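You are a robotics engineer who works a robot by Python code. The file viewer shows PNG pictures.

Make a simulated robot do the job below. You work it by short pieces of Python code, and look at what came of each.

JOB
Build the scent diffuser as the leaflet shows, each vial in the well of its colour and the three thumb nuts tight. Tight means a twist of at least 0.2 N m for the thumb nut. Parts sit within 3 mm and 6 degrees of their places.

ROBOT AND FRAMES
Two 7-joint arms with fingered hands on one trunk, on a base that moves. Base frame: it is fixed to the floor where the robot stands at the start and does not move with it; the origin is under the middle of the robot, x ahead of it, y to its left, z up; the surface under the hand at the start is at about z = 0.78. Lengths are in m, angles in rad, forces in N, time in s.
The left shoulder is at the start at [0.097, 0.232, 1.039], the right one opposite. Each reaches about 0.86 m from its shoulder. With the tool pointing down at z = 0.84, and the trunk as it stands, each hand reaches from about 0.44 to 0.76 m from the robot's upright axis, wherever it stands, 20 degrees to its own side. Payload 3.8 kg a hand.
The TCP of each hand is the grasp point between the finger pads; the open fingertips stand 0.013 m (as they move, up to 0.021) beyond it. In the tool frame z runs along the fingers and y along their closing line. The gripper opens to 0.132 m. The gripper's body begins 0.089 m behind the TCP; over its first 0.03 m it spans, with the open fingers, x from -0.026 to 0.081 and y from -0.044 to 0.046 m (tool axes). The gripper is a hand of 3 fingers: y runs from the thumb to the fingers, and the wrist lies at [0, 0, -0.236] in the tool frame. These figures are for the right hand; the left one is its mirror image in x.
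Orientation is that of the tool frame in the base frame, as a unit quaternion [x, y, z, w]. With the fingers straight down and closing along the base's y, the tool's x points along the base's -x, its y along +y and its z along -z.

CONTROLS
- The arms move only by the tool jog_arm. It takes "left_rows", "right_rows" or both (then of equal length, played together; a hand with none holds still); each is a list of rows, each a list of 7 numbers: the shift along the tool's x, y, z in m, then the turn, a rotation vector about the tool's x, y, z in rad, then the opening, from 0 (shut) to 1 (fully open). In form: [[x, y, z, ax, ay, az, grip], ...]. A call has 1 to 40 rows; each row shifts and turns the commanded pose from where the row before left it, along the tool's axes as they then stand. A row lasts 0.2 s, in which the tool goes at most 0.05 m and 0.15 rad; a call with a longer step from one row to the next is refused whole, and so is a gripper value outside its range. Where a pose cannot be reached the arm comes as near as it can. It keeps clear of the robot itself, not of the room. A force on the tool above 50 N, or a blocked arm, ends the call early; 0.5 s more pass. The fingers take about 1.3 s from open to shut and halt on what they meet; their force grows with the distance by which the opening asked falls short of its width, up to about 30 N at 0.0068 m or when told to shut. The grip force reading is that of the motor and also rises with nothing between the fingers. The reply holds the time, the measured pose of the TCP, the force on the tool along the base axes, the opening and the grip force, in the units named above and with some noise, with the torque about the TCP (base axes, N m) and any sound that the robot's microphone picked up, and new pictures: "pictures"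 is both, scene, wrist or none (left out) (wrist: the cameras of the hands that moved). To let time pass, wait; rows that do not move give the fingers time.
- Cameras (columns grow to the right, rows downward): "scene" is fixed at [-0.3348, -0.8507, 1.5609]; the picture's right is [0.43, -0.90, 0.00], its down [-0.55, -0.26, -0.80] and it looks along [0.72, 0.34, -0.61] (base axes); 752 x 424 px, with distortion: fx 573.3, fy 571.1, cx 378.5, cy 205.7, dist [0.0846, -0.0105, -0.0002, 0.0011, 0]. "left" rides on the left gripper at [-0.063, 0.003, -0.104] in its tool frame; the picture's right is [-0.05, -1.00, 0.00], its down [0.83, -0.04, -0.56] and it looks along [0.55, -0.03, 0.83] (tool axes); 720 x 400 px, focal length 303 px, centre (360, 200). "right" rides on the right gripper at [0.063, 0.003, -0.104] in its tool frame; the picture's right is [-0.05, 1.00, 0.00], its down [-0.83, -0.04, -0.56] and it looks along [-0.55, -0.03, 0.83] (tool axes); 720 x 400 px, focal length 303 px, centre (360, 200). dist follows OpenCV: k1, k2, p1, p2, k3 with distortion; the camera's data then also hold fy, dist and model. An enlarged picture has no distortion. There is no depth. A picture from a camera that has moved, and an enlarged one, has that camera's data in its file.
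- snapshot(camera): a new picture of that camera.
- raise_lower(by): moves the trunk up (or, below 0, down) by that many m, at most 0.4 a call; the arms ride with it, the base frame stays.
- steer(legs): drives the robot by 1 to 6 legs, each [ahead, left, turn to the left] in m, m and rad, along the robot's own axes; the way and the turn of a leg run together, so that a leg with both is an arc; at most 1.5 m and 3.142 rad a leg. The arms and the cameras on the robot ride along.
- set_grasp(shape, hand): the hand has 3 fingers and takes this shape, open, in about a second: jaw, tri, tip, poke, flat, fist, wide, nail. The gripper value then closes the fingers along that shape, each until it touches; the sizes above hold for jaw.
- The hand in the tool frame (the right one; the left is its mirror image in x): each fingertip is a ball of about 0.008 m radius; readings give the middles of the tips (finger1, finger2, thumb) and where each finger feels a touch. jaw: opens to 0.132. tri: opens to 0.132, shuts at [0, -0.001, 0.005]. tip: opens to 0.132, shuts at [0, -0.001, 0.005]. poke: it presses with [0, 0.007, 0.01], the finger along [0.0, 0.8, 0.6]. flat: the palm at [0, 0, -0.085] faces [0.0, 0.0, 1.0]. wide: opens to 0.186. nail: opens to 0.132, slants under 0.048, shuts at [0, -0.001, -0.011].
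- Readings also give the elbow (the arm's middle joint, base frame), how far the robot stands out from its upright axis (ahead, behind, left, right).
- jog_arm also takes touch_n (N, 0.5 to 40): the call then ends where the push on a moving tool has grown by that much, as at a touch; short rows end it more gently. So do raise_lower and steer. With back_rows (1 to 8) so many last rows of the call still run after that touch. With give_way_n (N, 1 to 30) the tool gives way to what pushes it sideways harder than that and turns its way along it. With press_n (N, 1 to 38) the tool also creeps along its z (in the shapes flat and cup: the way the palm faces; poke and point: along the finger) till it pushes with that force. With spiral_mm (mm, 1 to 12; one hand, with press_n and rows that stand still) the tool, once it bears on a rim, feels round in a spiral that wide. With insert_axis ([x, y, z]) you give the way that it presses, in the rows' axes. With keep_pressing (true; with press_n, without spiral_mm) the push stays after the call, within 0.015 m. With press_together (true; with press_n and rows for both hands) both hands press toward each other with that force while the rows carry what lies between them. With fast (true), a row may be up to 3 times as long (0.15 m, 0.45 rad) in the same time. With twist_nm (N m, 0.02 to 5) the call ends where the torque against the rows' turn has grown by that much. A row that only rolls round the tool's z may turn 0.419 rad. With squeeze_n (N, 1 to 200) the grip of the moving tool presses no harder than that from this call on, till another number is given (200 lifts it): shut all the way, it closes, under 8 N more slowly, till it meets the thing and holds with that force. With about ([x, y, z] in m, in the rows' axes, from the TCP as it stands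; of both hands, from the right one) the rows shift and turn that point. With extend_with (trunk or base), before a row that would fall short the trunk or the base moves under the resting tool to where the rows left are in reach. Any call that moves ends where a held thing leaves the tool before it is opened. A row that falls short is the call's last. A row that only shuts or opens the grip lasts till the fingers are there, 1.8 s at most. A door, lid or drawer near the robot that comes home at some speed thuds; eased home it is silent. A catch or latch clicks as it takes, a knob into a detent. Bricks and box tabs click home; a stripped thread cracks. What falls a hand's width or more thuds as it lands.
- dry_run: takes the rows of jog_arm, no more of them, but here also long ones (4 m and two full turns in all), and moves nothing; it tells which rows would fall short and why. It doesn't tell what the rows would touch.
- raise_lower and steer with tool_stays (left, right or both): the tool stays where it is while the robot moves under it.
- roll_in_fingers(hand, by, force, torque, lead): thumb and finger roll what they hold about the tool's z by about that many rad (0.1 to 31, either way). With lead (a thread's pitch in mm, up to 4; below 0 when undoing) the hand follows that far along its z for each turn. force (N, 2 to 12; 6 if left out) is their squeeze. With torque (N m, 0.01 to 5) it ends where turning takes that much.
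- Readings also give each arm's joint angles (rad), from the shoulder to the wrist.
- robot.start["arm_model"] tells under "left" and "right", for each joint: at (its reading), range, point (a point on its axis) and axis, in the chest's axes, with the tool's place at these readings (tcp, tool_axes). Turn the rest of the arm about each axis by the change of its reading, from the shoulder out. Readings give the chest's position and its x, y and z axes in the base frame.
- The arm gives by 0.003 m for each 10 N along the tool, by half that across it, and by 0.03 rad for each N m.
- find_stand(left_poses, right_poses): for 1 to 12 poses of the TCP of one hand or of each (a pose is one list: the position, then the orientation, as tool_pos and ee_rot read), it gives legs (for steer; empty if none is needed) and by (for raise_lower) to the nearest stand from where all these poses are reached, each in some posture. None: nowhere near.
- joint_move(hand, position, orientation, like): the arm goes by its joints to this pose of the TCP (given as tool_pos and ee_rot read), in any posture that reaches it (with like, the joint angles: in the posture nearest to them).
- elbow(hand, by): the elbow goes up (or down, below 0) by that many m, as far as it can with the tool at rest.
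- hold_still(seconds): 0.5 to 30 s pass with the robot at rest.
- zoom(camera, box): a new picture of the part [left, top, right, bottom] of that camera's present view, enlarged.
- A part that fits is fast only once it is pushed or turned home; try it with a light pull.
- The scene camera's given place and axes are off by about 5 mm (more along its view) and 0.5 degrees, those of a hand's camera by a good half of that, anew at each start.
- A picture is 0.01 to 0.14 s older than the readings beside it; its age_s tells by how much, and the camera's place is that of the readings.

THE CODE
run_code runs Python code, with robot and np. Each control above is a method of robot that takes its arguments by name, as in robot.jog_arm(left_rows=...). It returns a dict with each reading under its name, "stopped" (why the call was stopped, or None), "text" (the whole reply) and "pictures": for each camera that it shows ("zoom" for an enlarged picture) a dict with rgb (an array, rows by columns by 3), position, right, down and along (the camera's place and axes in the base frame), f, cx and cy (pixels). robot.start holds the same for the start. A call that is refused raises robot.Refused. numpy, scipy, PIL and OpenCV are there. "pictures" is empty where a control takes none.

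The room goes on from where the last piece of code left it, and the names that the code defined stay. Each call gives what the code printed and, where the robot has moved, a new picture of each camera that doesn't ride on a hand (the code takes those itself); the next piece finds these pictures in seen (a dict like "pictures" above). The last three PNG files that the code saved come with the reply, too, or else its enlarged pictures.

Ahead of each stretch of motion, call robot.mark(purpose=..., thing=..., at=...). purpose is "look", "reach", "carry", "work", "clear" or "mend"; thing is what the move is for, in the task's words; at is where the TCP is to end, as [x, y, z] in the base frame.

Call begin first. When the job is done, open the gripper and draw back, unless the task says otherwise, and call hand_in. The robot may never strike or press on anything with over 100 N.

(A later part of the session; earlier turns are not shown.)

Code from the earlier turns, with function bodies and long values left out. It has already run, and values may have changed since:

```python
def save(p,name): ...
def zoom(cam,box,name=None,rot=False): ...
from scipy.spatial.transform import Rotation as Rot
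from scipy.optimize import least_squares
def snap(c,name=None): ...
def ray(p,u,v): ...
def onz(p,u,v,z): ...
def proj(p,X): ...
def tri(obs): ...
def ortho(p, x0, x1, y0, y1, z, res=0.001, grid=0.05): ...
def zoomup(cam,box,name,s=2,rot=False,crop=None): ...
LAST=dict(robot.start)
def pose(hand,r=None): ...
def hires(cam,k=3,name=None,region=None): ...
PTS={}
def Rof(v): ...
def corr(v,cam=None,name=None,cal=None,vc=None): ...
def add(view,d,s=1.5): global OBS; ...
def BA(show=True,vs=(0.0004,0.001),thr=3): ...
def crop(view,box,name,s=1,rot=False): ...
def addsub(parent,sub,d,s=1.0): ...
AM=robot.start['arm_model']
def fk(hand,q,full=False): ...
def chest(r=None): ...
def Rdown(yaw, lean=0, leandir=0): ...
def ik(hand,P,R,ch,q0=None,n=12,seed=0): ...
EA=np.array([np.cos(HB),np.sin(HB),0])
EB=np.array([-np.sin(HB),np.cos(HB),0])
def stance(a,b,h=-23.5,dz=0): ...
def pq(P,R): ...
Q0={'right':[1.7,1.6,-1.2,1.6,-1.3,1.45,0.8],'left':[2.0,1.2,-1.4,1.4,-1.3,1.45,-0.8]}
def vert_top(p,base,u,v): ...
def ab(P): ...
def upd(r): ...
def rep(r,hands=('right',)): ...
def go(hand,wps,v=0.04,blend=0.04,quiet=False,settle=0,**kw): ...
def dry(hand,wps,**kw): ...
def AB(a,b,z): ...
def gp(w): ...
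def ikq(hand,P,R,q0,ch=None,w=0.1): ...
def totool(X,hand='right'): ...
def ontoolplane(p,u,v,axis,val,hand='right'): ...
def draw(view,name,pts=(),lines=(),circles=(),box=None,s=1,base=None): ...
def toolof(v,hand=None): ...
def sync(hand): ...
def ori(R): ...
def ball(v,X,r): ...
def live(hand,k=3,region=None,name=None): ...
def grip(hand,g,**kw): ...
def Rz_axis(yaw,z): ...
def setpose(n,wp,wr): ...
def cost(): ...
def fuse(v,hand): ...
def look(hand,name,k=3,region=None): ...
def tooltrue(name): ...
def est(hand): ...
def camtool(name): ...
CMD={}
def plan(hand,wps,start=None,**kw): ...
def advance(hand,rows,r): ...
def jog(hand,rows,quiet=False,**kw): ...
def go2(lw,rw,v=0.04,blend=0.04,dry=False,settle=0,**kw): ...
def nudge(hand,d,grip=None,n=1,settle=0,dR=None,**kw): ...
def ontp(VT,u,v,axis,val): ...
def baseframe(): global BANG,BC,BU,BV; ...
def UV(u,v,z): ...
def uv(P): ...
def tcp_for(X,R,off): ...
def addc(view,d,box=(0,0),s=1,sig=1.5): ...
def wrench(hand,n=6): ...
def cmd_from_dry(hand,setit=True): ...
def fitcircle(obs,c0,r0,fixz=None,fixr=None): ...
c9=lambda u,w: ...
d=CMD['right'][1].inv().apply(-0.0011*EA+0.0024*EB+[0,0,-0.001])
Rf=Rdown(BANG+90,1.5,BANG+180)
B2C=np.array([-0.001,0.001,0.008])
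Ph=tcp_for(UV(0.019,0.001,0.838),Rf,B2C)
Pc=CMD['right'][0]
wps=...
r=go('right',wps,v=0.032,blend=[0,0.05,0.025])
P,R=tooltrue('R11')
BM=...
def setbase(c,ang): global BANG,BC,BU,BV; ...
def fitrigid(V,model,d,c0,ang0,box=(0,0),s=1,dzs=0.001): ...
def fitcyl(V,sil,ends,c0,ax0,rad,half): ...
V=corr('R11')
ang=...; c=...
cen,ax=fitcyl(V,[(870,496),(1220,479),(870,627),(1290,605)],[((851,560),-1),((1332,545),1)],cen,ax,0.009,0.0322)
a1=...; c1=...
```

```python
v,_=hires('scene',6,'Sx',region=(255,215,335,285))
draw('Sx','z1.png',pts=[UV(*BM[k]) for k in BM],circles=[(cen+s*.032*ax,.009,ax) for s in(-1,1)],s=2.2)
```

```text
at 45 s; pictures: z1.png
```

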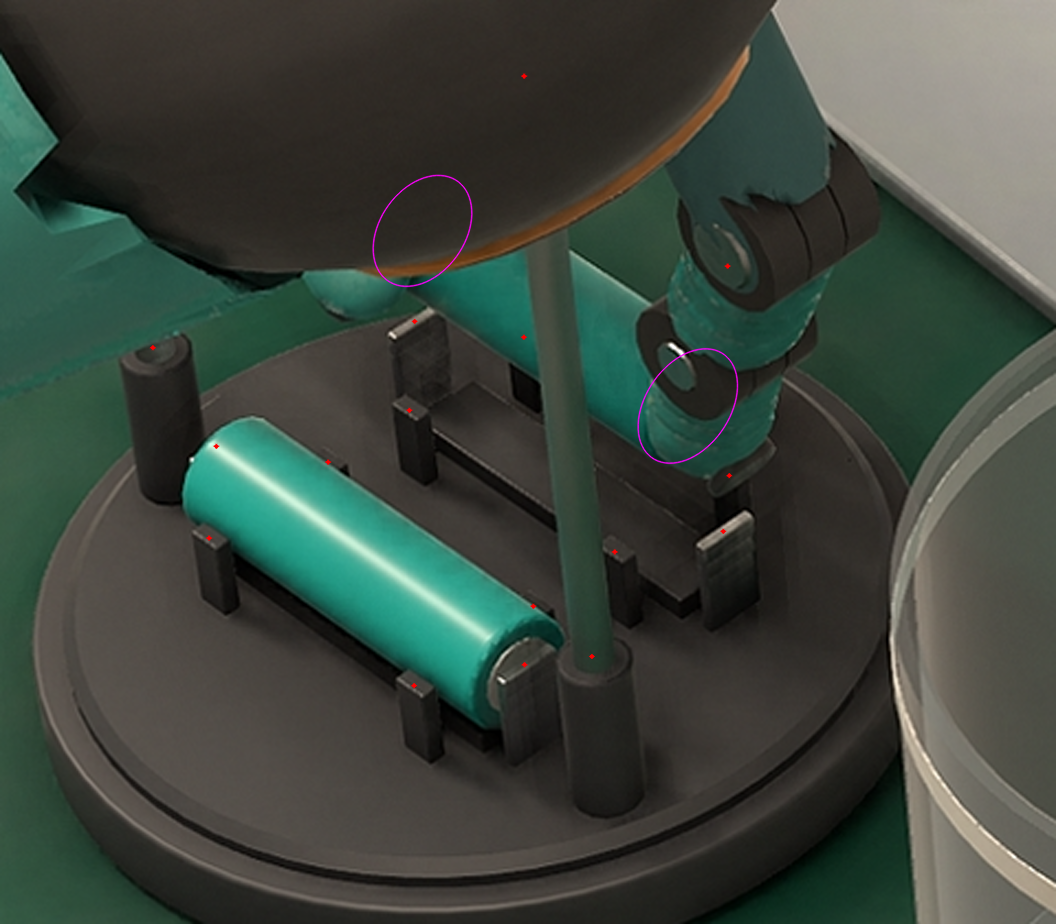

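```python
def fitcyl2(sil,ends,c0,ax0,rad,half):
    rs=[ray(*p) for p in sil]; es=[(ray(*p),sg) for p,sg in ends]
    e1=np.cross(ax0,[0.1,0.2,0.97] if abs(ax0[2])<0.7 else [1,0,0]); e1/=np.linalg.norm(e1); e2=np.cross(ax0,e1)
    def un(x): a=np.array(ax0)+x[3]*e1+x[4]*e2; return x[:3],a/np.linalg.norm(a)
    def res(x):
        c,a=un(x); r=[]
        for o,d in rs: n=np.cross(d,a); r.append(abs((c-o)@n)/np.linalg.norm(n)-rad)
        for (o,d),sg in es:
            t=np.linspace(0,2*np.pi,90)[:,None]; f1=np.cross(a,d); f1/=np.linalg.norm(f1); pts=c+sg*half*a+rad*0.93*(np.cos(t)*f1+np.sin(t)*np.cross(a,f1))
            n=a-(a@d)*d; n/=np.linalg.norm(n); r.append(np.max(sg*(pts-o)@n))
        return np.concatenate([np.array(r)*1e4,x[3:]*3])
    o=least_squares(res,[*c0,0,0],x_scale=[1e-3]*3+[1e-2]*2); print('cyl res',o.fun.round(1)); return un(o.x)
SX=corr('Sx'); sx=lambda u,w:(SX,(u+.5)/2.2-.5,(w+.5)/2.2-.5)
cS,aS=fitrigid(SX,BM,dict(cFL=(412,324),cFR=(725,529),cNR=(526,665),pN3=(208,535),pN4=(414,682),pF3=(409,407),pF4=(617,546),bosA=(155,351),bosC=(595,659)),BC,BANG,(0,0),2.2,dzs=0.0005)
SX['position']=SX['position']+(c-cS)
cen,ax=fitcyl2([(V,870,496),(V,1220,479),(V,870,627),(V,1290,605),sx(420,298),sx(520,365),sx(640,445),sx(575,252),sx(640,297)],[((V,851,560),-1),((V,1332,545),1)],cen,ax,0.009,0.0322)
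print(uv(cen),ax@BU,ax@BV,ax[2],'tool',R.inv().apply(cen-P),R.inv().apply(ax))
```

```text
fit [ 0.3402 -0.3484 -0.    ] ang -17.19 res {'cFL': 1.8, 'cFR': 0.4, 'cNR': 0.8, 'pN3': 1.5, 'pN4': 1.4, 'pF3': 1.1, 'pF4': 2.0, 'bosA': 1.9, 'bosC': 2.0}
cyl res [ 0.6  2.8  1.5  2.4  0.2  0.1 -0.4  1.3 -2.   0.9  1.  -0.  -0. ]
[0.0204 0.002  0.8329] 0.053075047223387205 0.9951402815780845 -0.08293888920720843 tool [-0.0032  0.004   0.0112] [-0.0504  0.9949  0.0871]
at 45 s; pictures: none, as the robot has not moved
```

```python
def rot_between(a,b):
    a=np.array(a)/np.linalg.norm(a); b=np.array(b)/np.linalg.norm(b); n=np.cross(a,b); s=np.linalg.norm(n)
    return Rot.identity() if s<1e-9 else Rot.from_rotvec(n/s*np.arctan2(s,a@b))
def retarget(hand,Ptrue,Rtrue,X,dR,Xnew):
    """commanded pose that takes the held point X to Xnew while turning by dR (base axes)"""
    Pc,Rc=CMD[hand]; Pn=np.array(Xnew)+dR.apply(Ptrue-X); return Pc+(Pn-Ptrue),dR*Rc
dR=Rot.from_rotvec(BV*np.radians(1.0))*rot_between(ax,BV); B2C=R.inv().apply(cen-P)
Pt,Rt=retarget('right',P,R,cen,dR,UV(0.019,0,0.8255)+[0,0,c[2]])
print(ori(Rt))
r=go('right',[(Pt,Rt,None)],v=0.004,quiet=True,settle=1)
v=look('right','R12',4,(230,60,480,260)); P,R=tooltrue('R12'); cen=P+R.apply(B2C); print(uv(cen),LAST['right_force'],LAST['right_fingertips'])
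draw('R12','z1.png',pts=[UV(*BM[k]) for k in BM],circles=[(cen+s*.032*BV,.009,BV) for s in(-1,1)],s=1)
v,_=hires('scene',6,'Sx',region=(255,215,335,285))
draw('Sx','z2.png',pts=[UV(*BM[k]) for k in BM],circles=[(cen+s*.032*BV,.009,BV) for s in(-1,1)],s=1.6)
```

```text
yaw 75.70 z [ 0.0316  0.0785 -0.9964]
[0.0217 0.0018 0.8261] [0.8, 0.2, -1.0] [[0.0114, 0.0295, 0.0049], [-0.0117, 0.0402, 0.0058], [-0.0002, -0.0357, 0.0042]]
at 46 s; pictures: scene, z1.png, z2.png
```

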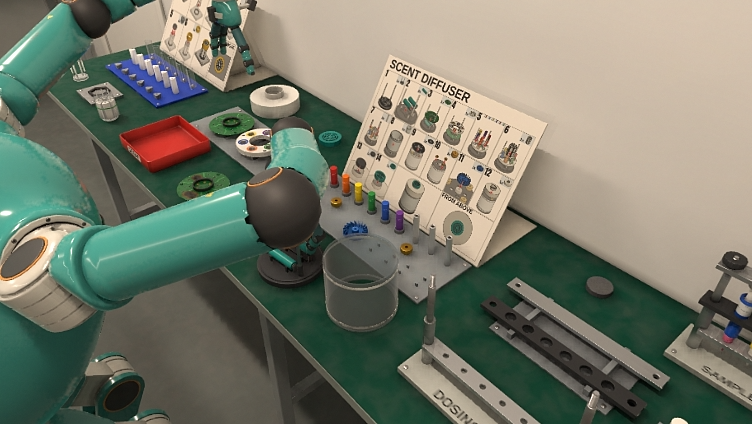

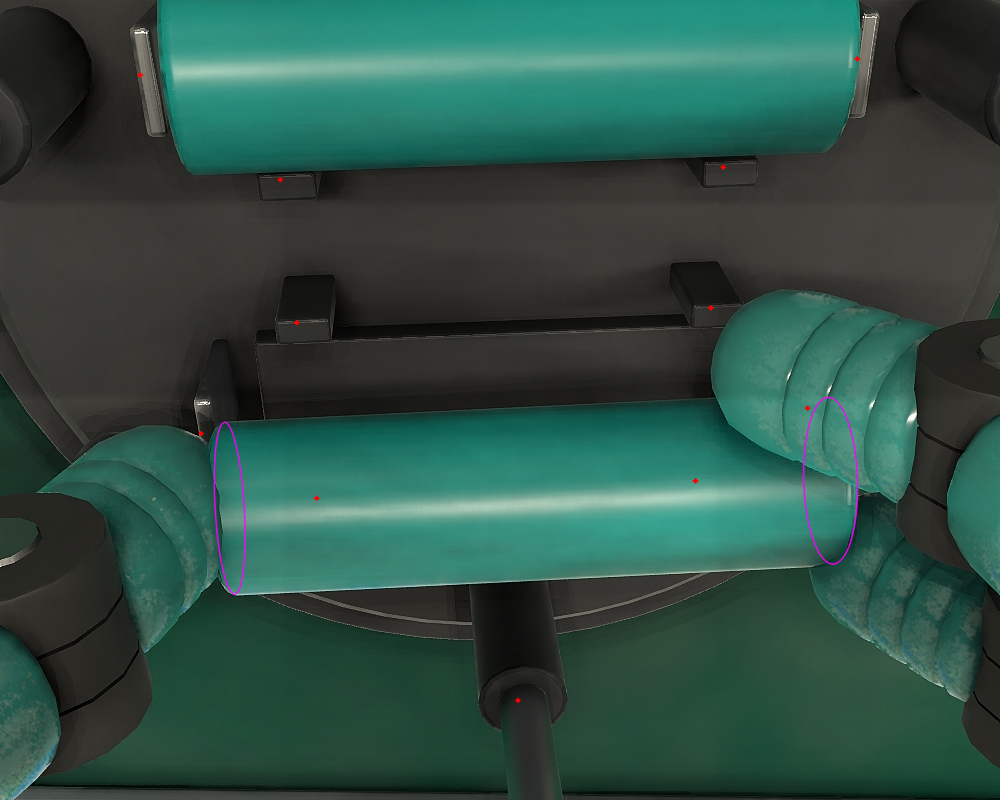

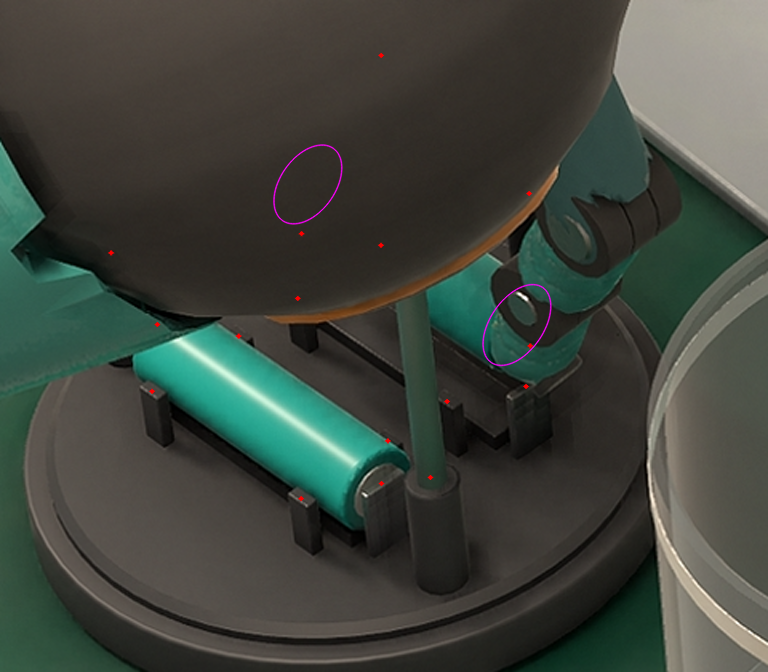

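```python
V=corr('R12')
c,ang=fitrigid(V,BM,dict(pN2=(288,186),pN1=(730,172),pF4=(304,330),pF3=(717,315),cNR=(149,81),cNL=(864,65),bosB=(526,700)),BC,BANG,dzs=0.0005)
off=cen-(c+0.019*BU); print(off@BU,off@BV,off[2])
d=-(off@BU)*BU-(off@BV)*BV
r=nudge('right',d+[0,0,-0.0015],n=1,settle=1,quiet=True)
v=look('right','R12',4,(230,60,480,260)); P,R=tooltrue('R12'); cen=P+R.apply(B2C); print(uv(cen),LAST['right_force'])
draw('R12','z1.png',pts=[UV(*BM[k]) for k in BM],circles=[(cen+s*.032*BV,.009,BV) for s in(-1,1)],s=1)
```

```text
fit [ 0.3409 -0.3478  0.0001] ang -17.38 res {'pN2': 0.3, 'pN1': 0.5, 'pF4': 1.9, 'pF3': 2.6, 'cNR': 1.4, 'cNL': 0.3, 'bosB': 4.1}
0.002031951019835225 0.000963221376318537 0.8260152160358667
[0.0191 0.0006 0.8242] [0.2, 0.3, -0.3]
at 47 s; pictures: scene, z1.png
```

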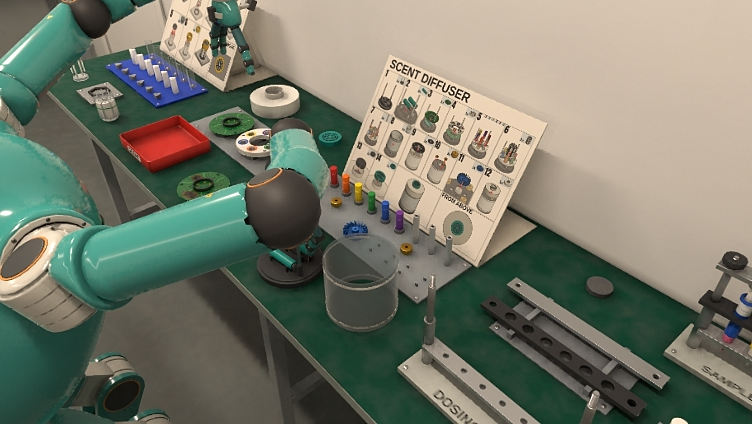

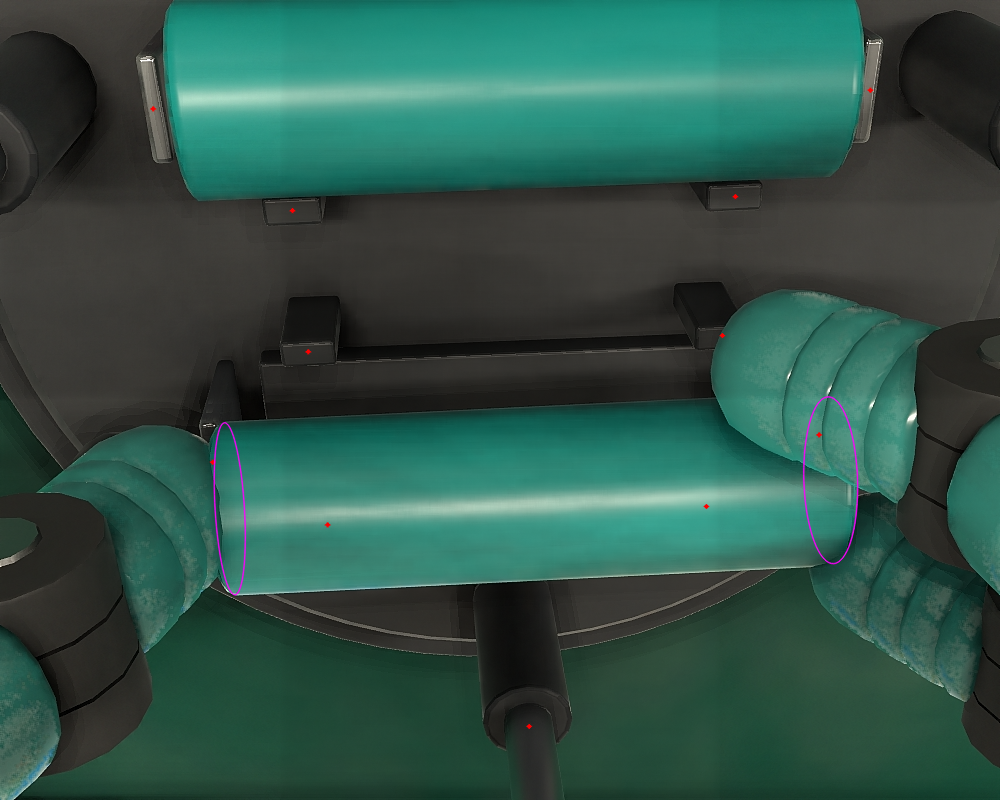

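```python
r=nudge('right',-0.0005*BV+[0,0,-0.010],n=5,touch_n=3)
P,R=est('right'); print(uv(P+R.apply(B2C)),LAST.get('right_touch'),LAST['right_fingertips'])
v=look('right','R12',4,(230,60,480,260)); P,R=tooltrue('R12'); cen=P+R.apply(B2C)
draw('R12','z1.png',pts=[UV(*BM[k]) for k in BM],circles=[(cen+s*.032*BV,.009,BV) for s in(-1,1)],s=0.8)
v,_=hires('scene',6,'Sx',region=(255,225,335,285)); crop('Sx',[0,0,480,360],'z2.png',1.8)
```

```text
stopped: stopped in row 5 (right hand): the force on the tool changed by as much as was asked; the commanded pose now lies on the row's line, as far along as the tool got | t 48.7
 right P [ 0.354  -0.3585  0.8274] yaw 75.4 zaxis [ 0.034  0.074 -0.997] F [0.7, -0.3, 1.3] T [-0.03, 0.0, 0.01] gap 0.0534 gf 14.1 q [-0.66, 2.42, 1.22, 1.98, -1.22, 1.18, 2.45]
 note: right joints allow a turn about the tool's z of: [0.524, -5.411] / stopped in row 5 (right hand): the force on the tool changed by as much as was asked; the commanded pose now lies on the row's line, as far along as the tool got
[ 0.019  -0.0003  0.8172] [[0.0045, 0.0298, 0.0069], [-0.0111, 0.0359, 0.0048], [-0.0001, -0.0288, 0.0047]] [[0.0122, 0.03, 0.0049], [-0.0122, 0.0408, 0.0047], [0.0004, -0.0336, 0.0043]]
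at 49 s; pictures: scene, z1.png, z2.png
```

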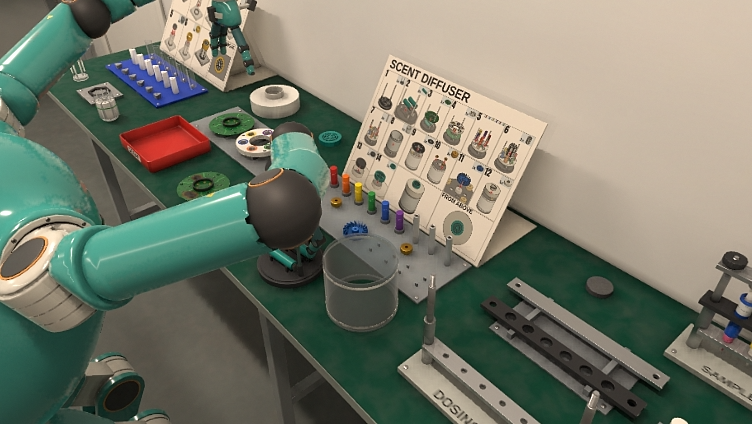

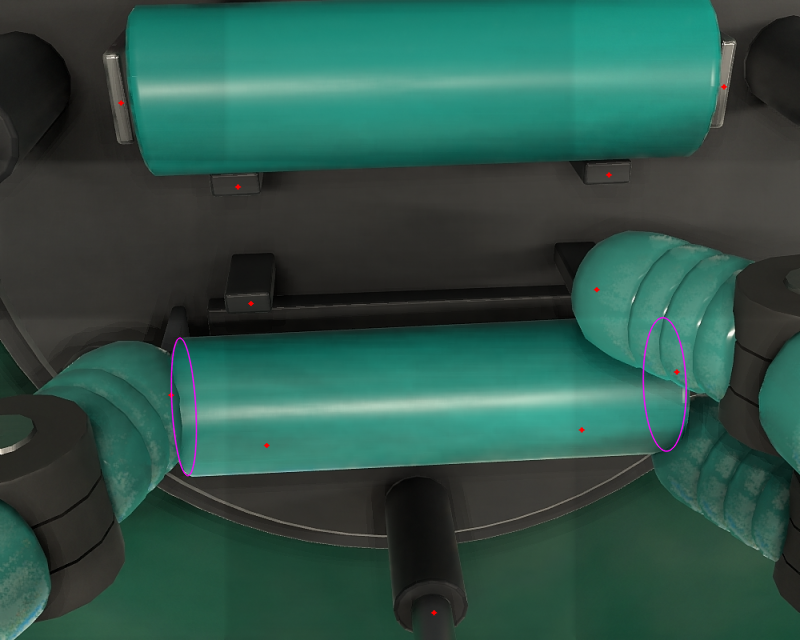

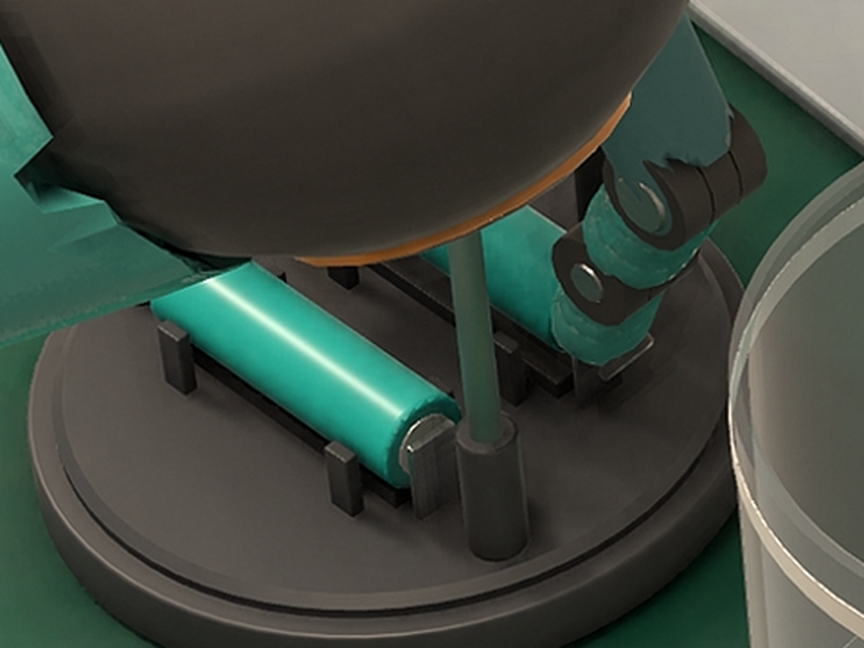

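```python
robot.mark(purpose='work',thing='second cell into its bed',at=UV(0.019,0.008,0.831).tolist())
Ptrue,Rtrue=tooltrue('R12'); Pc=cmd_from_dry('right'); bias=Pc-Ptrue; print(bias); bias[2]=0
r=grip('right',gp(0.075),quiet=True)
p=zoom('right',[230,60,480,260]); save(p,'z1.png')
Rp=Rot.from_rotvec(BV*np.radians(-1.5))*Rdown(BANG+90,8,BANG+90)
Pp=tcp_for(UV(0.019,0,0.8185+0.009+0.009+0.005),Rp,[0,-0.009,0.004])
print(ori(Rp),uv(Pp))
```

```text
[ 0.0006 -0.0003 -0.0003]
yaw 72.31 z [-0.0171 -0.1405 -0.9899] [0.0189 0.0095 0.8442]
at 51 s; pictures: scene, z1.png
```

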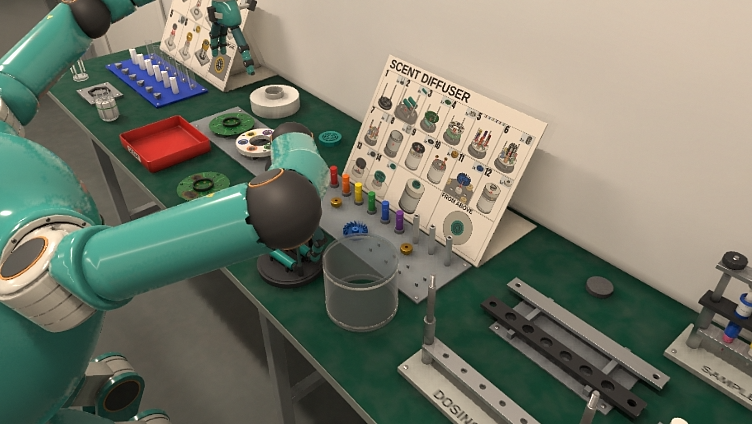

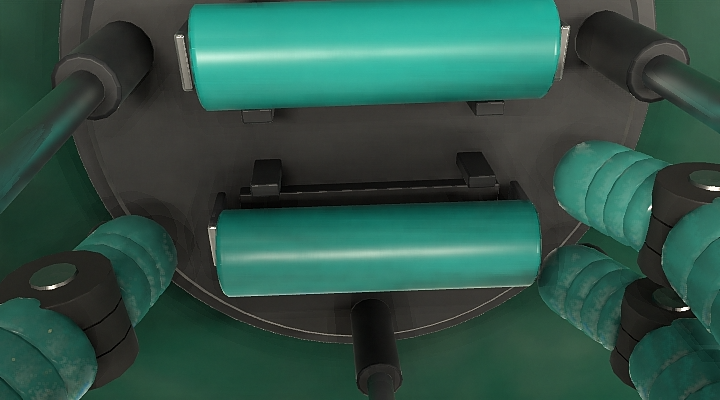

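```python
Pp=Pp+[0,0,0.003]
rows=plan('right',[(Pc+[0,0,0.017],None,None,0.01),(Pp,Rp,gp(0.05),0.01)],blend=0.004)+[[0]*7]
r=jog('right',rows,squeeze_n=14); print(r['right_fingertips'])
v=look('right','R13',4,(230,60,480,260)); P,R=tooltrue('R13'); th=P+R.apply(r['right_fingertips'][2]); print(uv(th))
draw('R13','z1.png',pts=[UV(*BM[k]) for k in BM],circles=[(UV(.019,s*.032,.818),.009,BV) for s in(-1,1)],s=0.8)
```

```text
stopped: None | t 57.7
 right P [ 0.3593 -0.3444  0.8461] yaw 72.4 zaxis [-0.014 -0.133 -0.991] F [-0.1, 0.1, -0.2] T [0.02, 0.0, -0.01] gap 0.0 gf 14.0 q [-0.74, 2.56, 1.41, 1.96, -1.34, 1.44, 2.7]
 note: right joints allow a turn about the tool's z of: [0.175, -5.585]
[[0.0121, 0.002, 0.0039], [-0.0116, 0.0021, 0.004], [0.0, -0.0037, 0.0028]]
[0.0175 0.0055 0.8447]
at 63 s; pictures: scene, z1.png
```

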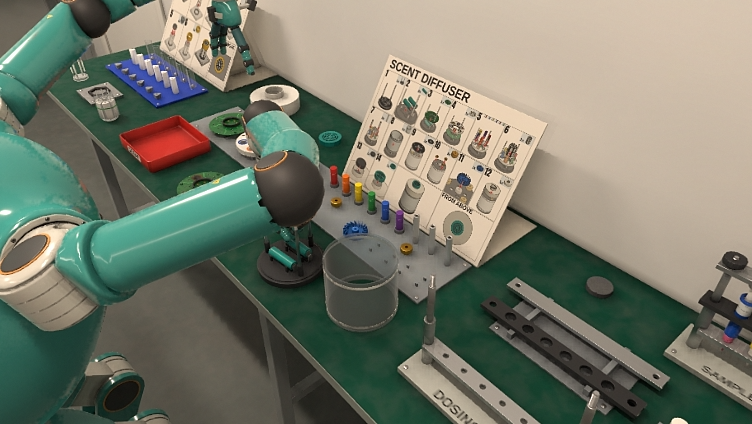

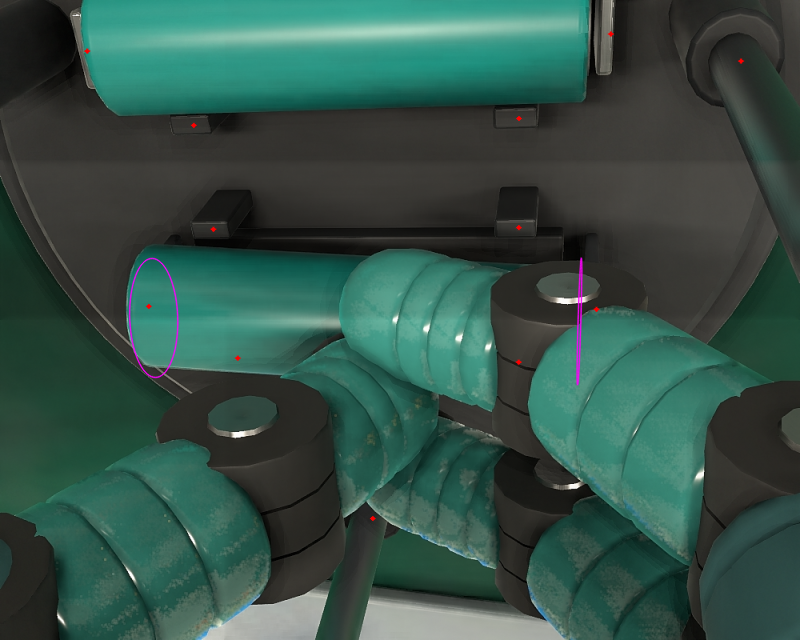

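```python
v,_=hires('scene',6,'Sx',region=(255,215,335,285))
draw('Sx','z1.png',pts=[UV(*BM[k]) for k in BM],circles=[(UV(.019,s*.032,.818),.009,BV) for s in(-1,1)],s=1.8)
p=zoom('right',[230,90,430,220]); save(p,'z2.png')
```

```text
at 67 s; pictures: z1.png, z2.png
```

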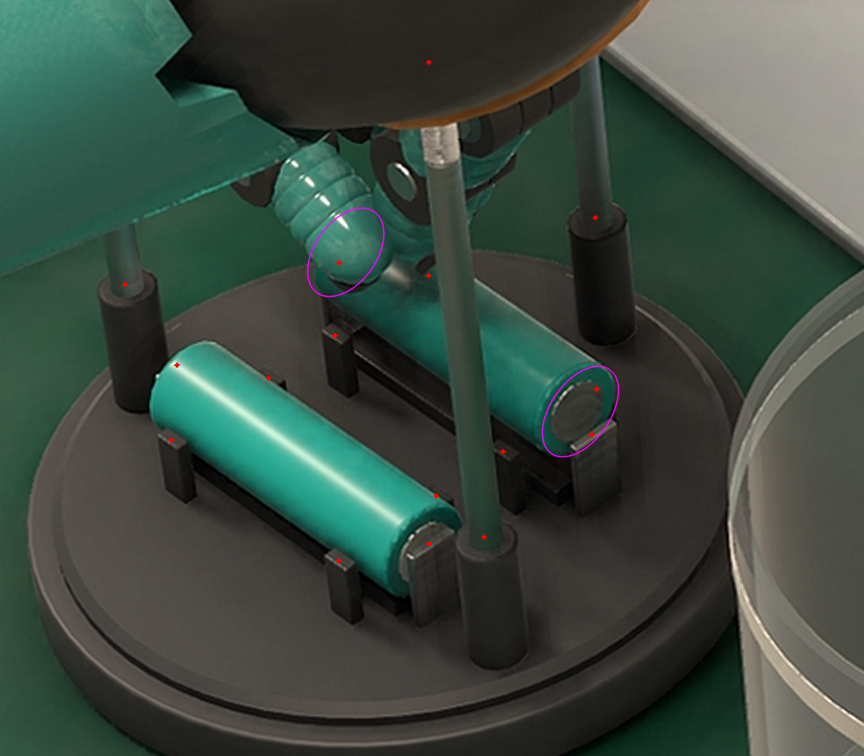

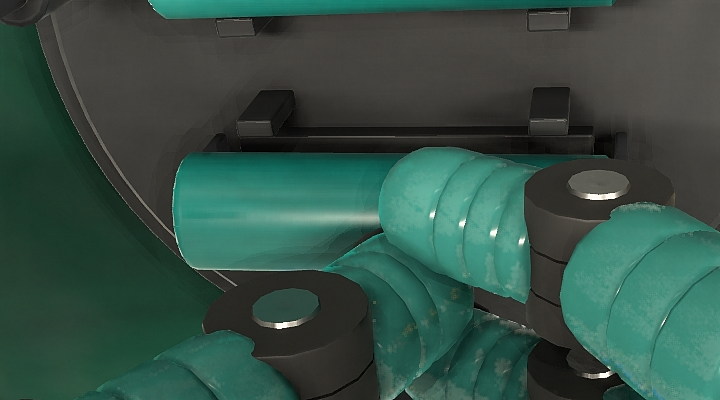

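```python
r=nudge('right',0.0013*BU-0.004*BV+[0,0,-0.007],n=2,quiet=True)
axz=CMD['right'][1].inv().apply([0,0,-1.]).tolist()
r=jog('right',[[0]*7]*10,press_n=16,insert_axis=axz); print(r['right_fingertips'],r.get('right_touch'))
v,_=hires('scene',6,'Sx',region=(255,215,335,285))
draw('Sx','z1.png',circles=[(UV(.019,s*.032,.8104),.009,BV) for s in(-1,1)],s=1.8)
```

```text
stopped: None | t 72.7
 right P [ 0.3616 -0.3481  0.833 ] yaw 72.1 zaxis [-0.014 -0.141 -0.99 ] F [-0.7, -3.7, 14.3] T [-0.16, 0.07, 0.03] gap 0.0 gf 14.4 q [-0.75, 2.57, 1.38, 1.96, -1.37, 1.41, 2.7]
 note: right joints allow a turn about the tool's z of: [0.175, -5.585] / heard: snap
[[0.0121, 0.002, 0.0039], [-0.0116, 0.0021, 0.004], [-0.0003, -0.0042, 0.0018]] [None, None, [0.002, -0.0033, 0.0095]]
at 73 s; pictures: scene, z1.png
```

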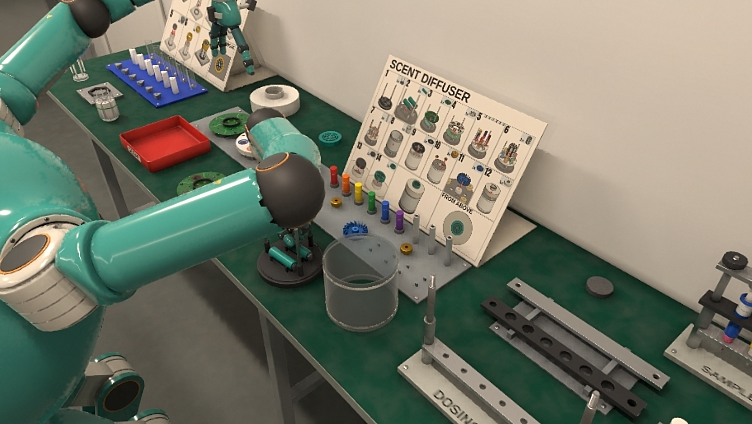

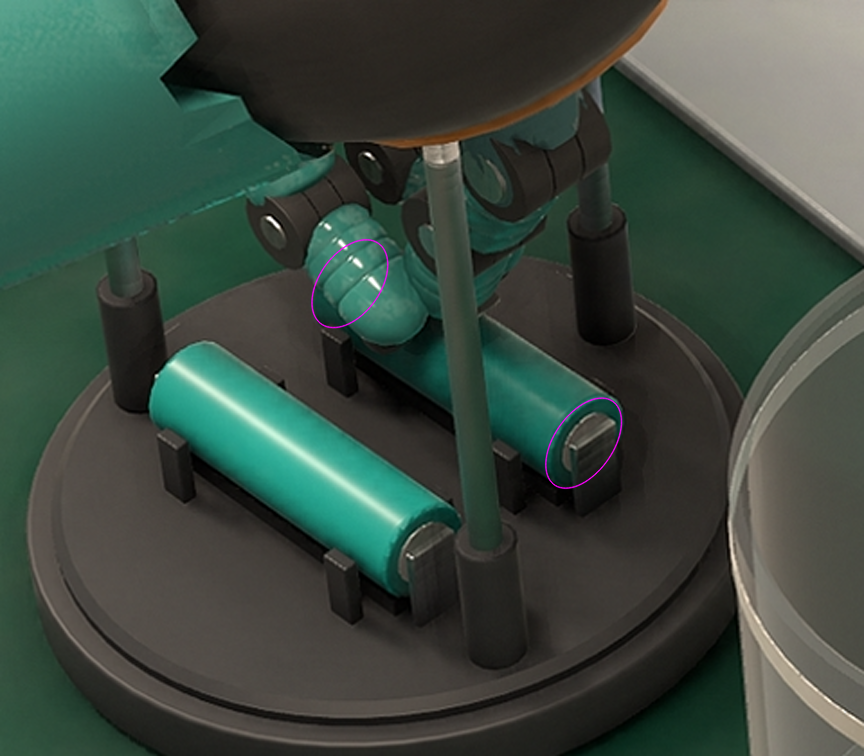

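```python
def simjoint(hand,qa,qb,n=10):
    c,C=chest()
    for t in np.linspace(0,1,n+1):
        q=np.array(qa)*(1-t)+np.array(qb)*t; T,A,pts=fk(hand,q,True); P=c+C@T; E=c+C@pts[3]
        print(round(t,1),ab(P).round(3),round(P[2],3),'z',(C@A)[:,2].round(2),'elbow',ab(E).round(2),round(E[2],2))
cmd_from_dry('right'); Pc,Rc=CMD['right']
Pup=AB(0.46,-0.29,1.03); Rup=Rdown(120)
q=LAST['right_joint angles']
for t in np.linspace(0,1,6): q,e=ikq('right',Pc*(1-t)+Pup*t,Rdown(72+48*t),q)
Ppark=AB(0.62,-0.36,1.0); Rpark=Rdown(199.5)
qb=ik('right',Ppark,Rpark,chest(),q0=Q0['right'],n=1)[0][3]; print(q.round(2),qb.round(2))
simjoint('right',q,qb)
```

```text
[-0.56  2.25  1.65  1.7  -1.1   1.89  1.46] [ 2.43  1.31 -1.62  1.11 -1.26  1.8  -0.41]
0.0 [ 0.46 -0.29] 1.03 z [ 0. -0. -1.] elbow [ 0.25 -0.48] 1.16
0.1 [ 0.465 -0.35 ] 1.047 z [ 0.05 -0.03 -1.  ] elbow [ 0.22 -0.49] 1.17
0.2 [ 0.465 -0.407] 1.05 z [ 0.1  -0.01 -1.  ] elbow [ 0.19 -0.51] 1.16
0.3 [ 0.465 -0.452] 1.036 z [ 0.14  0.04 -0.99] elbow [ 0.18 -0.53] 1.14
0.4 [ 0.472 -0.478] 1.008 z [ 0.18  0.13 -0.98] elbow [ 0.18 -0.54] 1.11
0.5 [ 0.49 -0.48] 0.975 z [ 0.19  0.21 -0.96] elbow [ 0.19 -0.54] 1.08
0.6 [ 0.517 -0.462] 0.946 z [ 0.18  0.28 -0.94] elbow [ 0.23 -0.53] 1.06
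0.7 [ 0.547 -0.43 ] 0.931 z [ 0.13  0.31 -0.94] elbow [ 0.26 -0.52] 1.06
0.8 [ 0.576 -0.396] 0.933 z [ 0.07  0.28 -0.96] elbow [ 0.3  -0.49] 1.08
0.9 [ 0.601 -0.37 ] 0.955 z [ 0.02  0.17 -0.99] elbow [ 0.33 -0.46] 1.11
1.0 [ 0.62 -0.36] 1.0 z [ 0. -0. -1.] elbow [ 0.34 -0.43] 1.16
at 73 s; pictures: scene
```

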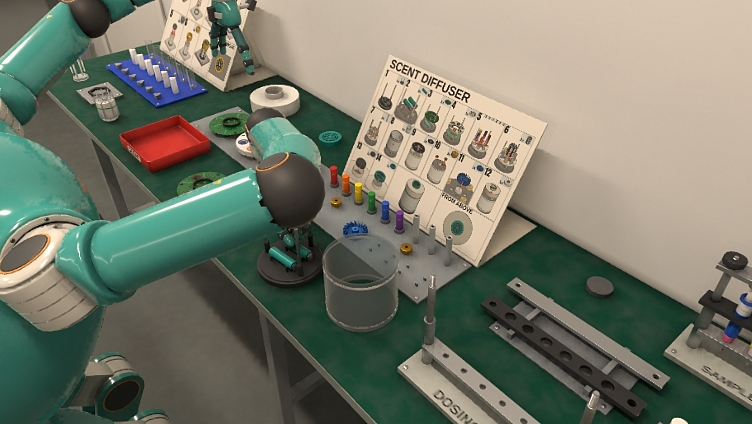

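```python
def jpath(hand,qa,qb,n=14):
    c,C=chest(); out=[]
    for t in np.linspace(0,1,n+1):
        T,A=fk(hand,np.array(qa)*(1-t)+np.array(qb)*t); out.append(c+C@T)
    return np.array(out)
POST=np.array([0.23,-0.676,0.9875])
def score(qa,qb):
    X=jpath('right',qa,qb); L=np.linalg.norm(np.diff(X,axis=0),axis=1).sum()
    dp=np.linalg.norm(X[:,:2]-POST[:2],axis=1); cl=np.maximum(dp-0.07,X[:,2]-0.03-POST[2]).min()
    return L,cl,X[:,2].min()
res=[]
rng=np.random.default_rng(1); q00=LAST['right_joint angles']
for up in[(0.47,-0.2,1.0),(0.47,-0.26,1.02),(0.44,-0.3,1.04),(0.42,-0.25,1.04)]:
    q=q00
    for t in np.linspace(0,1,5): q,e=ikq('right',Pc*(1-t)+AB(*up)*t,Rdown(72+40*t),q)
    for pk in[(0.62,-0.33,1.02),(0.56,-0.36,1.04),(0.6,-0.40,1.04),(0.52,-0.38,1.03)]:
        for j1 in(1.6,1.9,2.2,2.5):
            c,C=chest(); Pt=C.T@(AB(*pk)-c); Rt=C.T@Rdown(190).as_matrix(); rg=np.array(AM['right']['range'])
            f=lambda x:np.concatenate([(fk('right',[j1,*x])[0]-Pt)*100,Rot.from_matrix(Rt.T@fk('right',[j1,*x])[1]).as_rotvec()*20])
            s=least_squares(f,[1.3,-1.0,1.4,-1.2,1.7,0],bounds=(rg[1:,0],rg[1:,1]),max_nfev=40)
            if s.cost<1e-3: qb=np.array([j1,*s.x]); res.append((score(q,qb),up,pk,q.round(2),qb.round(2)))
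res=[x for x in res if x[0][1]>0.04 and x[0][2]>0.965]; res.sort(key=lambda x:x[0][0])
for x in res[:10]: print(np.round(x[0],3),*x[1:])
```

```text
at 73 s; pictures: none, as the robot has not moved
```

```python
def ik_j1(hand,P,R,j1,ch=None,x0=(1.3,-1.0,1.4,-1.2,1.7,0)):
    c,C=ch or chest(); Pt=C.T@(P-c); Rt=C.T@R.as_matrix(); rg=np.array(AM[hand]['range'])
    def f(x):
        T,A=fk(hand,[j1,*x]); return np.concatenate([(T-Pt)*100,Rot.from_matrix(Rt.T@A).as_rotvec()*20])
    s=least_squares(f,x0,bounds=(rg[1:,0],rg[1:,1]),max_nfev=40); return np.array([j1,*s.x]) if s.cost<1e-3 else None
ends=[]
for pk in[(0.62,-0.33,1.02),(0.56,-0.30,1.04),(0.56,-0.36,1.06),(0.6,-0.40,1.06),(0.5,-0.36,1.06),(0.5,-0.3,1.04)]:
    for j1 in(1.5,1.8,2.1,2.3,2.5):
        qb=ik_j1('right',AB(*pk),Rdown(190),j1)
        if qb is not None: ends.append((pk,qb))
res=[]
for up in[(0.47,-0.2,1.0),(0.47,-0.2,1.05),(0.47,-0.26,1.06),(0.42,-0.25,1.05),(0.40,-0.2,1.0)]:
    for j1 in(-0.5,-0.1,0.3,0.7):
        q=ik_j1('right',AB(*up),Rdown(112),j1,x0=(2.4,1.0-j1,1.8,-1,1.6,1.5))
        if q is None: continue
        for pk,qb in ends: res.append((score(q,qb),up,pk,q.round(2),qb.round(2)))
print(len(ends),len(res))
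res=[x for x in res if x[0][1]>0.025 and x[0][2]>0.96]; res.sort(key=lambda x:x[0][0])
for x in res[:14]: print(np.round(x[0],3),*x[1:])
```

```text
9 108
[0.269 0.082 1.019] (0.42, -0.25, 1.05) (0.5, -0.3, 1.04) [ 0.3   2.4   0.7   1.83 -0.75  1.64  1.55] [ 2.3   1.5  -1.16  1.68 -1.19  1.99  0.23]
[0.269 0.083 1.015] (0.42, -0.25, 1.05) (0.5, -0.3, 1.04) [ 0.3   2.4   0.7   1.83 -0.75  1.64  1.55] [ 2.5   1.53 -1.43  1.68 -1.14  1.91  0.19]
[0.271 0.056 1.031] (0.42, -0.25, 1.05) (0.5, -0.36, 1.06) [ 0.3   2.4   0.7   1.83 -0.75  1.64  1.55] [ 2.5   1.6  -1.4   1.57 -1.19  2.    0.02]
[0.275 0.052 1.031] (0.42, -0.25, 1.05) (0.5, -0.36, 1.06) [-0.1   2.29  1.22  1.81 -0.89  1.79  1.69] [ 2.5   1.6  -1.4   1.57 -1.19  2.    0.02]
[0.278 0.078 1.014] (0.42, -0.25, 1.05) (0.5, -0.3, 1.04) [-0.1   2.29  1.22  1.81 -0.89  1.79  1.69] [ 2.5   1.53 -1.43  1.68 -1.14  1.91  0.19]
[0.282 0.101 1.   ] (0.4, -0.2, 1.0) (0.5, -0.3, 1.04) [ 0.3   2.49  0.66  2.01 -0.7   1.41  1.66] [ 2.3   1.5  -1.16  1.68 -1.19  1.99  0.23]
[0.282 0.104 1.   ] (0.4, -0.2, 1.0) (0.5, -0.3, 1.04) [ 0.3   2.49  0.66  2.01 -0.7   1.41  1.66] [ 2.5   1.53 -1.43  1.68 -1.14  1.91  0.19]
[0.283 0.075 1.017] (0.42, -0.25, 1.05) (0.5, -0.3, 1.04) [-0.1   2.29  1.22  1.81 -0.89  1.79  1.69] [ 2.3   1.5  -1.16  1.68 -1.19  1.99  0.23]
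[0.287 0.099 1.   ] (0.4, -0.2, 1.0) (0.5, -0.3, 1.04) [-0.1   2.35  1.16  2.   -0.87  1.59  1.84] [ 2.5   1.53 -1.43  1.68 -1.14  1.91  0.19]
[0.291 0.094 1.   ] (0.4, -0.2, 1.0) (0.5, -0.3, 1.04) [-0.1   2.35  1.16  2.   -0.87  1.59  1.84] [ 2.3   1.5  -1.16  1.68 -1.19  1.99  0.23]
[0.297 0.07  1.   ] (0.4, -0.2, 1.0) (0.5, -0.36, 1.06) [ 0.3   2.49  0.66  2.01 -0.7   1.41  1.66] [ 2.5   1.6  -1.4   1.57 -1.19  2.    0.02]
[0.297 0.067 1.   ] (0.4, -0.2, 1.0) (0.5, -0.36, 1.06) [-0.1   2.35  1.16  2.   -0.87  1.59  1.84] [ 2.5   1.6  -1.4   1.57 -1.19  2.    0.02]
[0.298 0.044 1.031] (0.42, -0.25, 1.05) (0.5, -0.36, 1.06) [-0.5   2.27  1.7   1.81 -1.    1.91  1.78] [ 2.5   1.6  -1.4   1.57 -1.19  2.    0.02]
[0.304 0.069 1.013] (0.42, -0.25, 1.05) (0.5, -0.3, 1.04) [-0.5   2.27  1.7   1.81 -1.    1.91  1.78] [ 2.5   1.53 -1.43  1.68 -1.14  1.91  0.19]
at 73 s; pictures: none, as the robot has not moved
```

```python
Pc,Rc=CMD['right']
robot.mark(purpose='clear',thing='second cell',at=AB(0.56,-0.37,1.04).tolist())
r=go('right',[(np.array([Pc[0],Pc[1],0.97]),None,0.0),(AB(0.43,-0.235,1.05),Rdown(105),0.3)],v=0.035,blend=0.02,squeeze_n=14)
q=np.array(LAST['right_joint angles']); res=[]
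for pk in[(0.56,-0.37,1.05),(0.56,-0.37,1.03),(0.54,-0.39,1.06),(0.6,-0.36,1.05),(0.58,-0.34,1.04)]:
  for lean in(0,10):
    for j1 in(2.1,2.3,2.5,2.7):
        Rk=Rdown(190,lean,170); qb=ik_j1('right',AB(*pk),Rk,j1)
        if qb is not None: res.append((score(q,qb),pk,lean,qb))
res.sort(key=lambda x:-x[0][1])
for x in res[:10]: print(np.round(x[0],3),x[1],x[2],x[3].round(2))
```

```text
stopped: None | t 75.3
 right P [ 0.303  -0.387   1.0513] yaw 105.4 zaxis [-0.005  0.005 -1.   ] F [0.3, -0.9, 0.4] T [0.01, -0.03, 0.01] gap 0.0394 gf 0.0 q [-0.5, 2.33, 1.68, 1.77, -1.0, 1.89, 1.9]
 note: right joints allow a turn about the tool's z of: [1.222, -4.887]
[0.382 0.036 1.   ] (0.58, -0.34, 1.04) 10 [ 2.7   1.51 -1.8   1.48 -1.19  1.65 -0.08]
[0.348 0.031 1.005] (0.56, -0.37, 1.03) 10 [ 2.7   1.61 -1.79  1.55 -1.22  1.66 -0.11]
[0.337 0.03  1.043] (0.54, -0.39, 1.06) 10 [ 2.3   1.64 -1.18  1.52 -1.32  1.9  -0.1 ]
[0.383 0.03  1.008] (0.58, -0.34, 1.04) 10 [ 2.5   1.52 -1.51  1.48 -1.27  1.73 -0.05]
[0.345 0.029 1.046] (0.54, -0.39, 1.06) 10 [ 2.1   1.61 -0.9   1.51 -1.38  1.97 -0.08]
[0.356 0.028 1.017] (0.56, -0.37, 1.05) 10 [ 2.7   1.59 -1.74  1.5  -1.22  1.72 -0.12]
[0.435 0.028 0.976] (0.58, -0.34, 1.04) 0 [ 2.7   1.37 -1.87  1.29 -1.11  1.79 -0.16]
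[0.356 0.027 1.024] (0.56, -0.37, 1.05) 10 [ 2.5   1.6  -1.48  1.5  -1.27  1.79 -0.09]
[0.335 0.026 1.039] (0.54, -0.39, 1.06) 10 [ 2.5   1.66 -1.44  1.52 -1.27  1.84 -0.12]
[0.348 0.026 1.012] (0.56, -0.37, 1.03) 10 [ 2.5   1.62 -1.53  1.55 -1.27  1.73 -0.09]
at 75 s; pictures: scene
```

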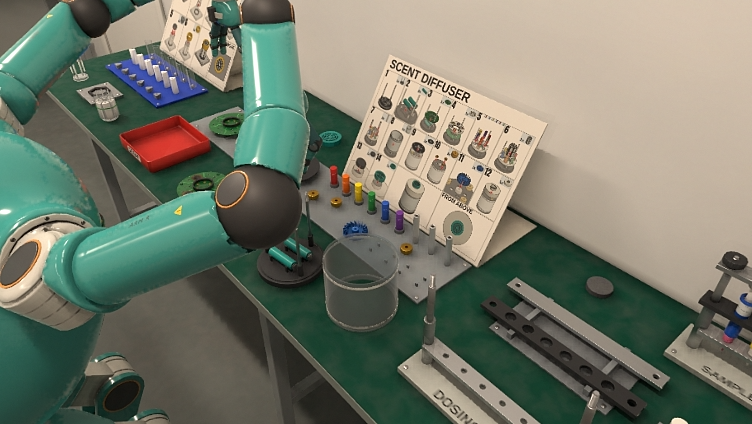

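```python
pk=AB(0.54,-0.39,1.06); Rk=Rdown(190,10,170); qb=ik_j1('right',pk,Rk,2.3)
robot.mark(purpose='clear',thing='second cell; wait near the vials',at=pk.tolist())
r=upd(robot.joint_move(hand='right',position=pk.tolist(),orientation=Rk.as_quat().tolist(),like=qb.tolist())); CMD['right']=(pk,Rk); rep(r)
v=look('right','R14'); crop('R14',[0,0,2160,1200],'z1.png',0.65)
v=look('left','L3'); 
```

```text
stopped: None | t 81.1
 right P [ 0.3396 -0.5737  1.0603] yaw 190.2 zaxis [ 0.175 -0.03  -0.984] F [0.3, 0.0, -0.5] T [0.0, 0.02, -0.01] gap 0.0397 gf 0.0 q [2.26, 1.63, -1.11, 1.51, -1.33, 1.92, -0.1]
at 81 s; pictures: scene, z1.png
```

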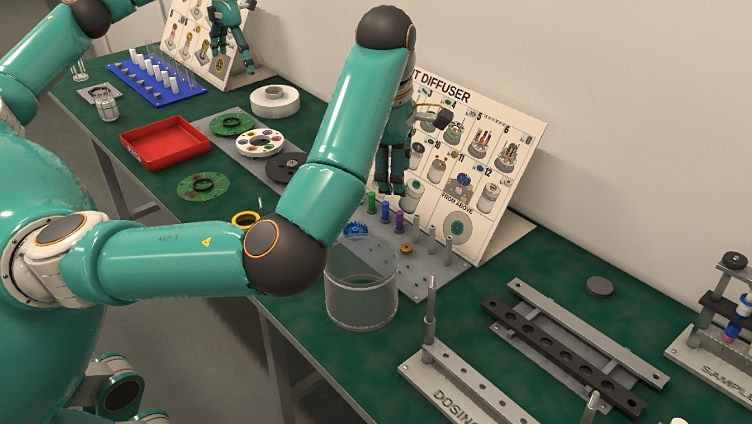

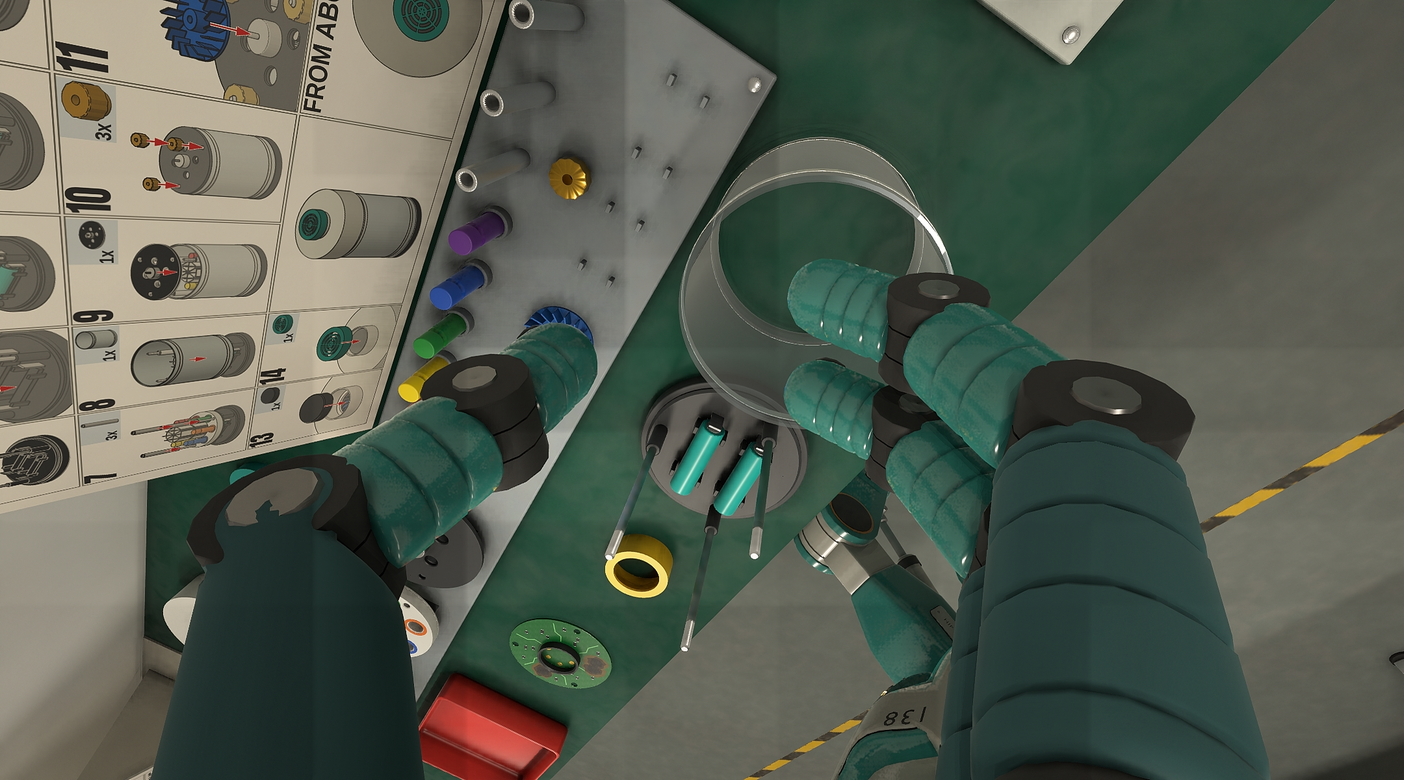

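```python
v=look('left','L3b',6,(260,20,400,170)); save(v,'z1.png')
v,_=hires('scene',6,'Sp',region=(195,100,300,165)); crop('Sp',[0,0,630,390],'z2.png',2)
v=look('left','L3c',6,(408,35,556,180)); save(v,'z3.png')
```

```text
at 81 s; pictures: z1.png, z2.png, z3.png
```

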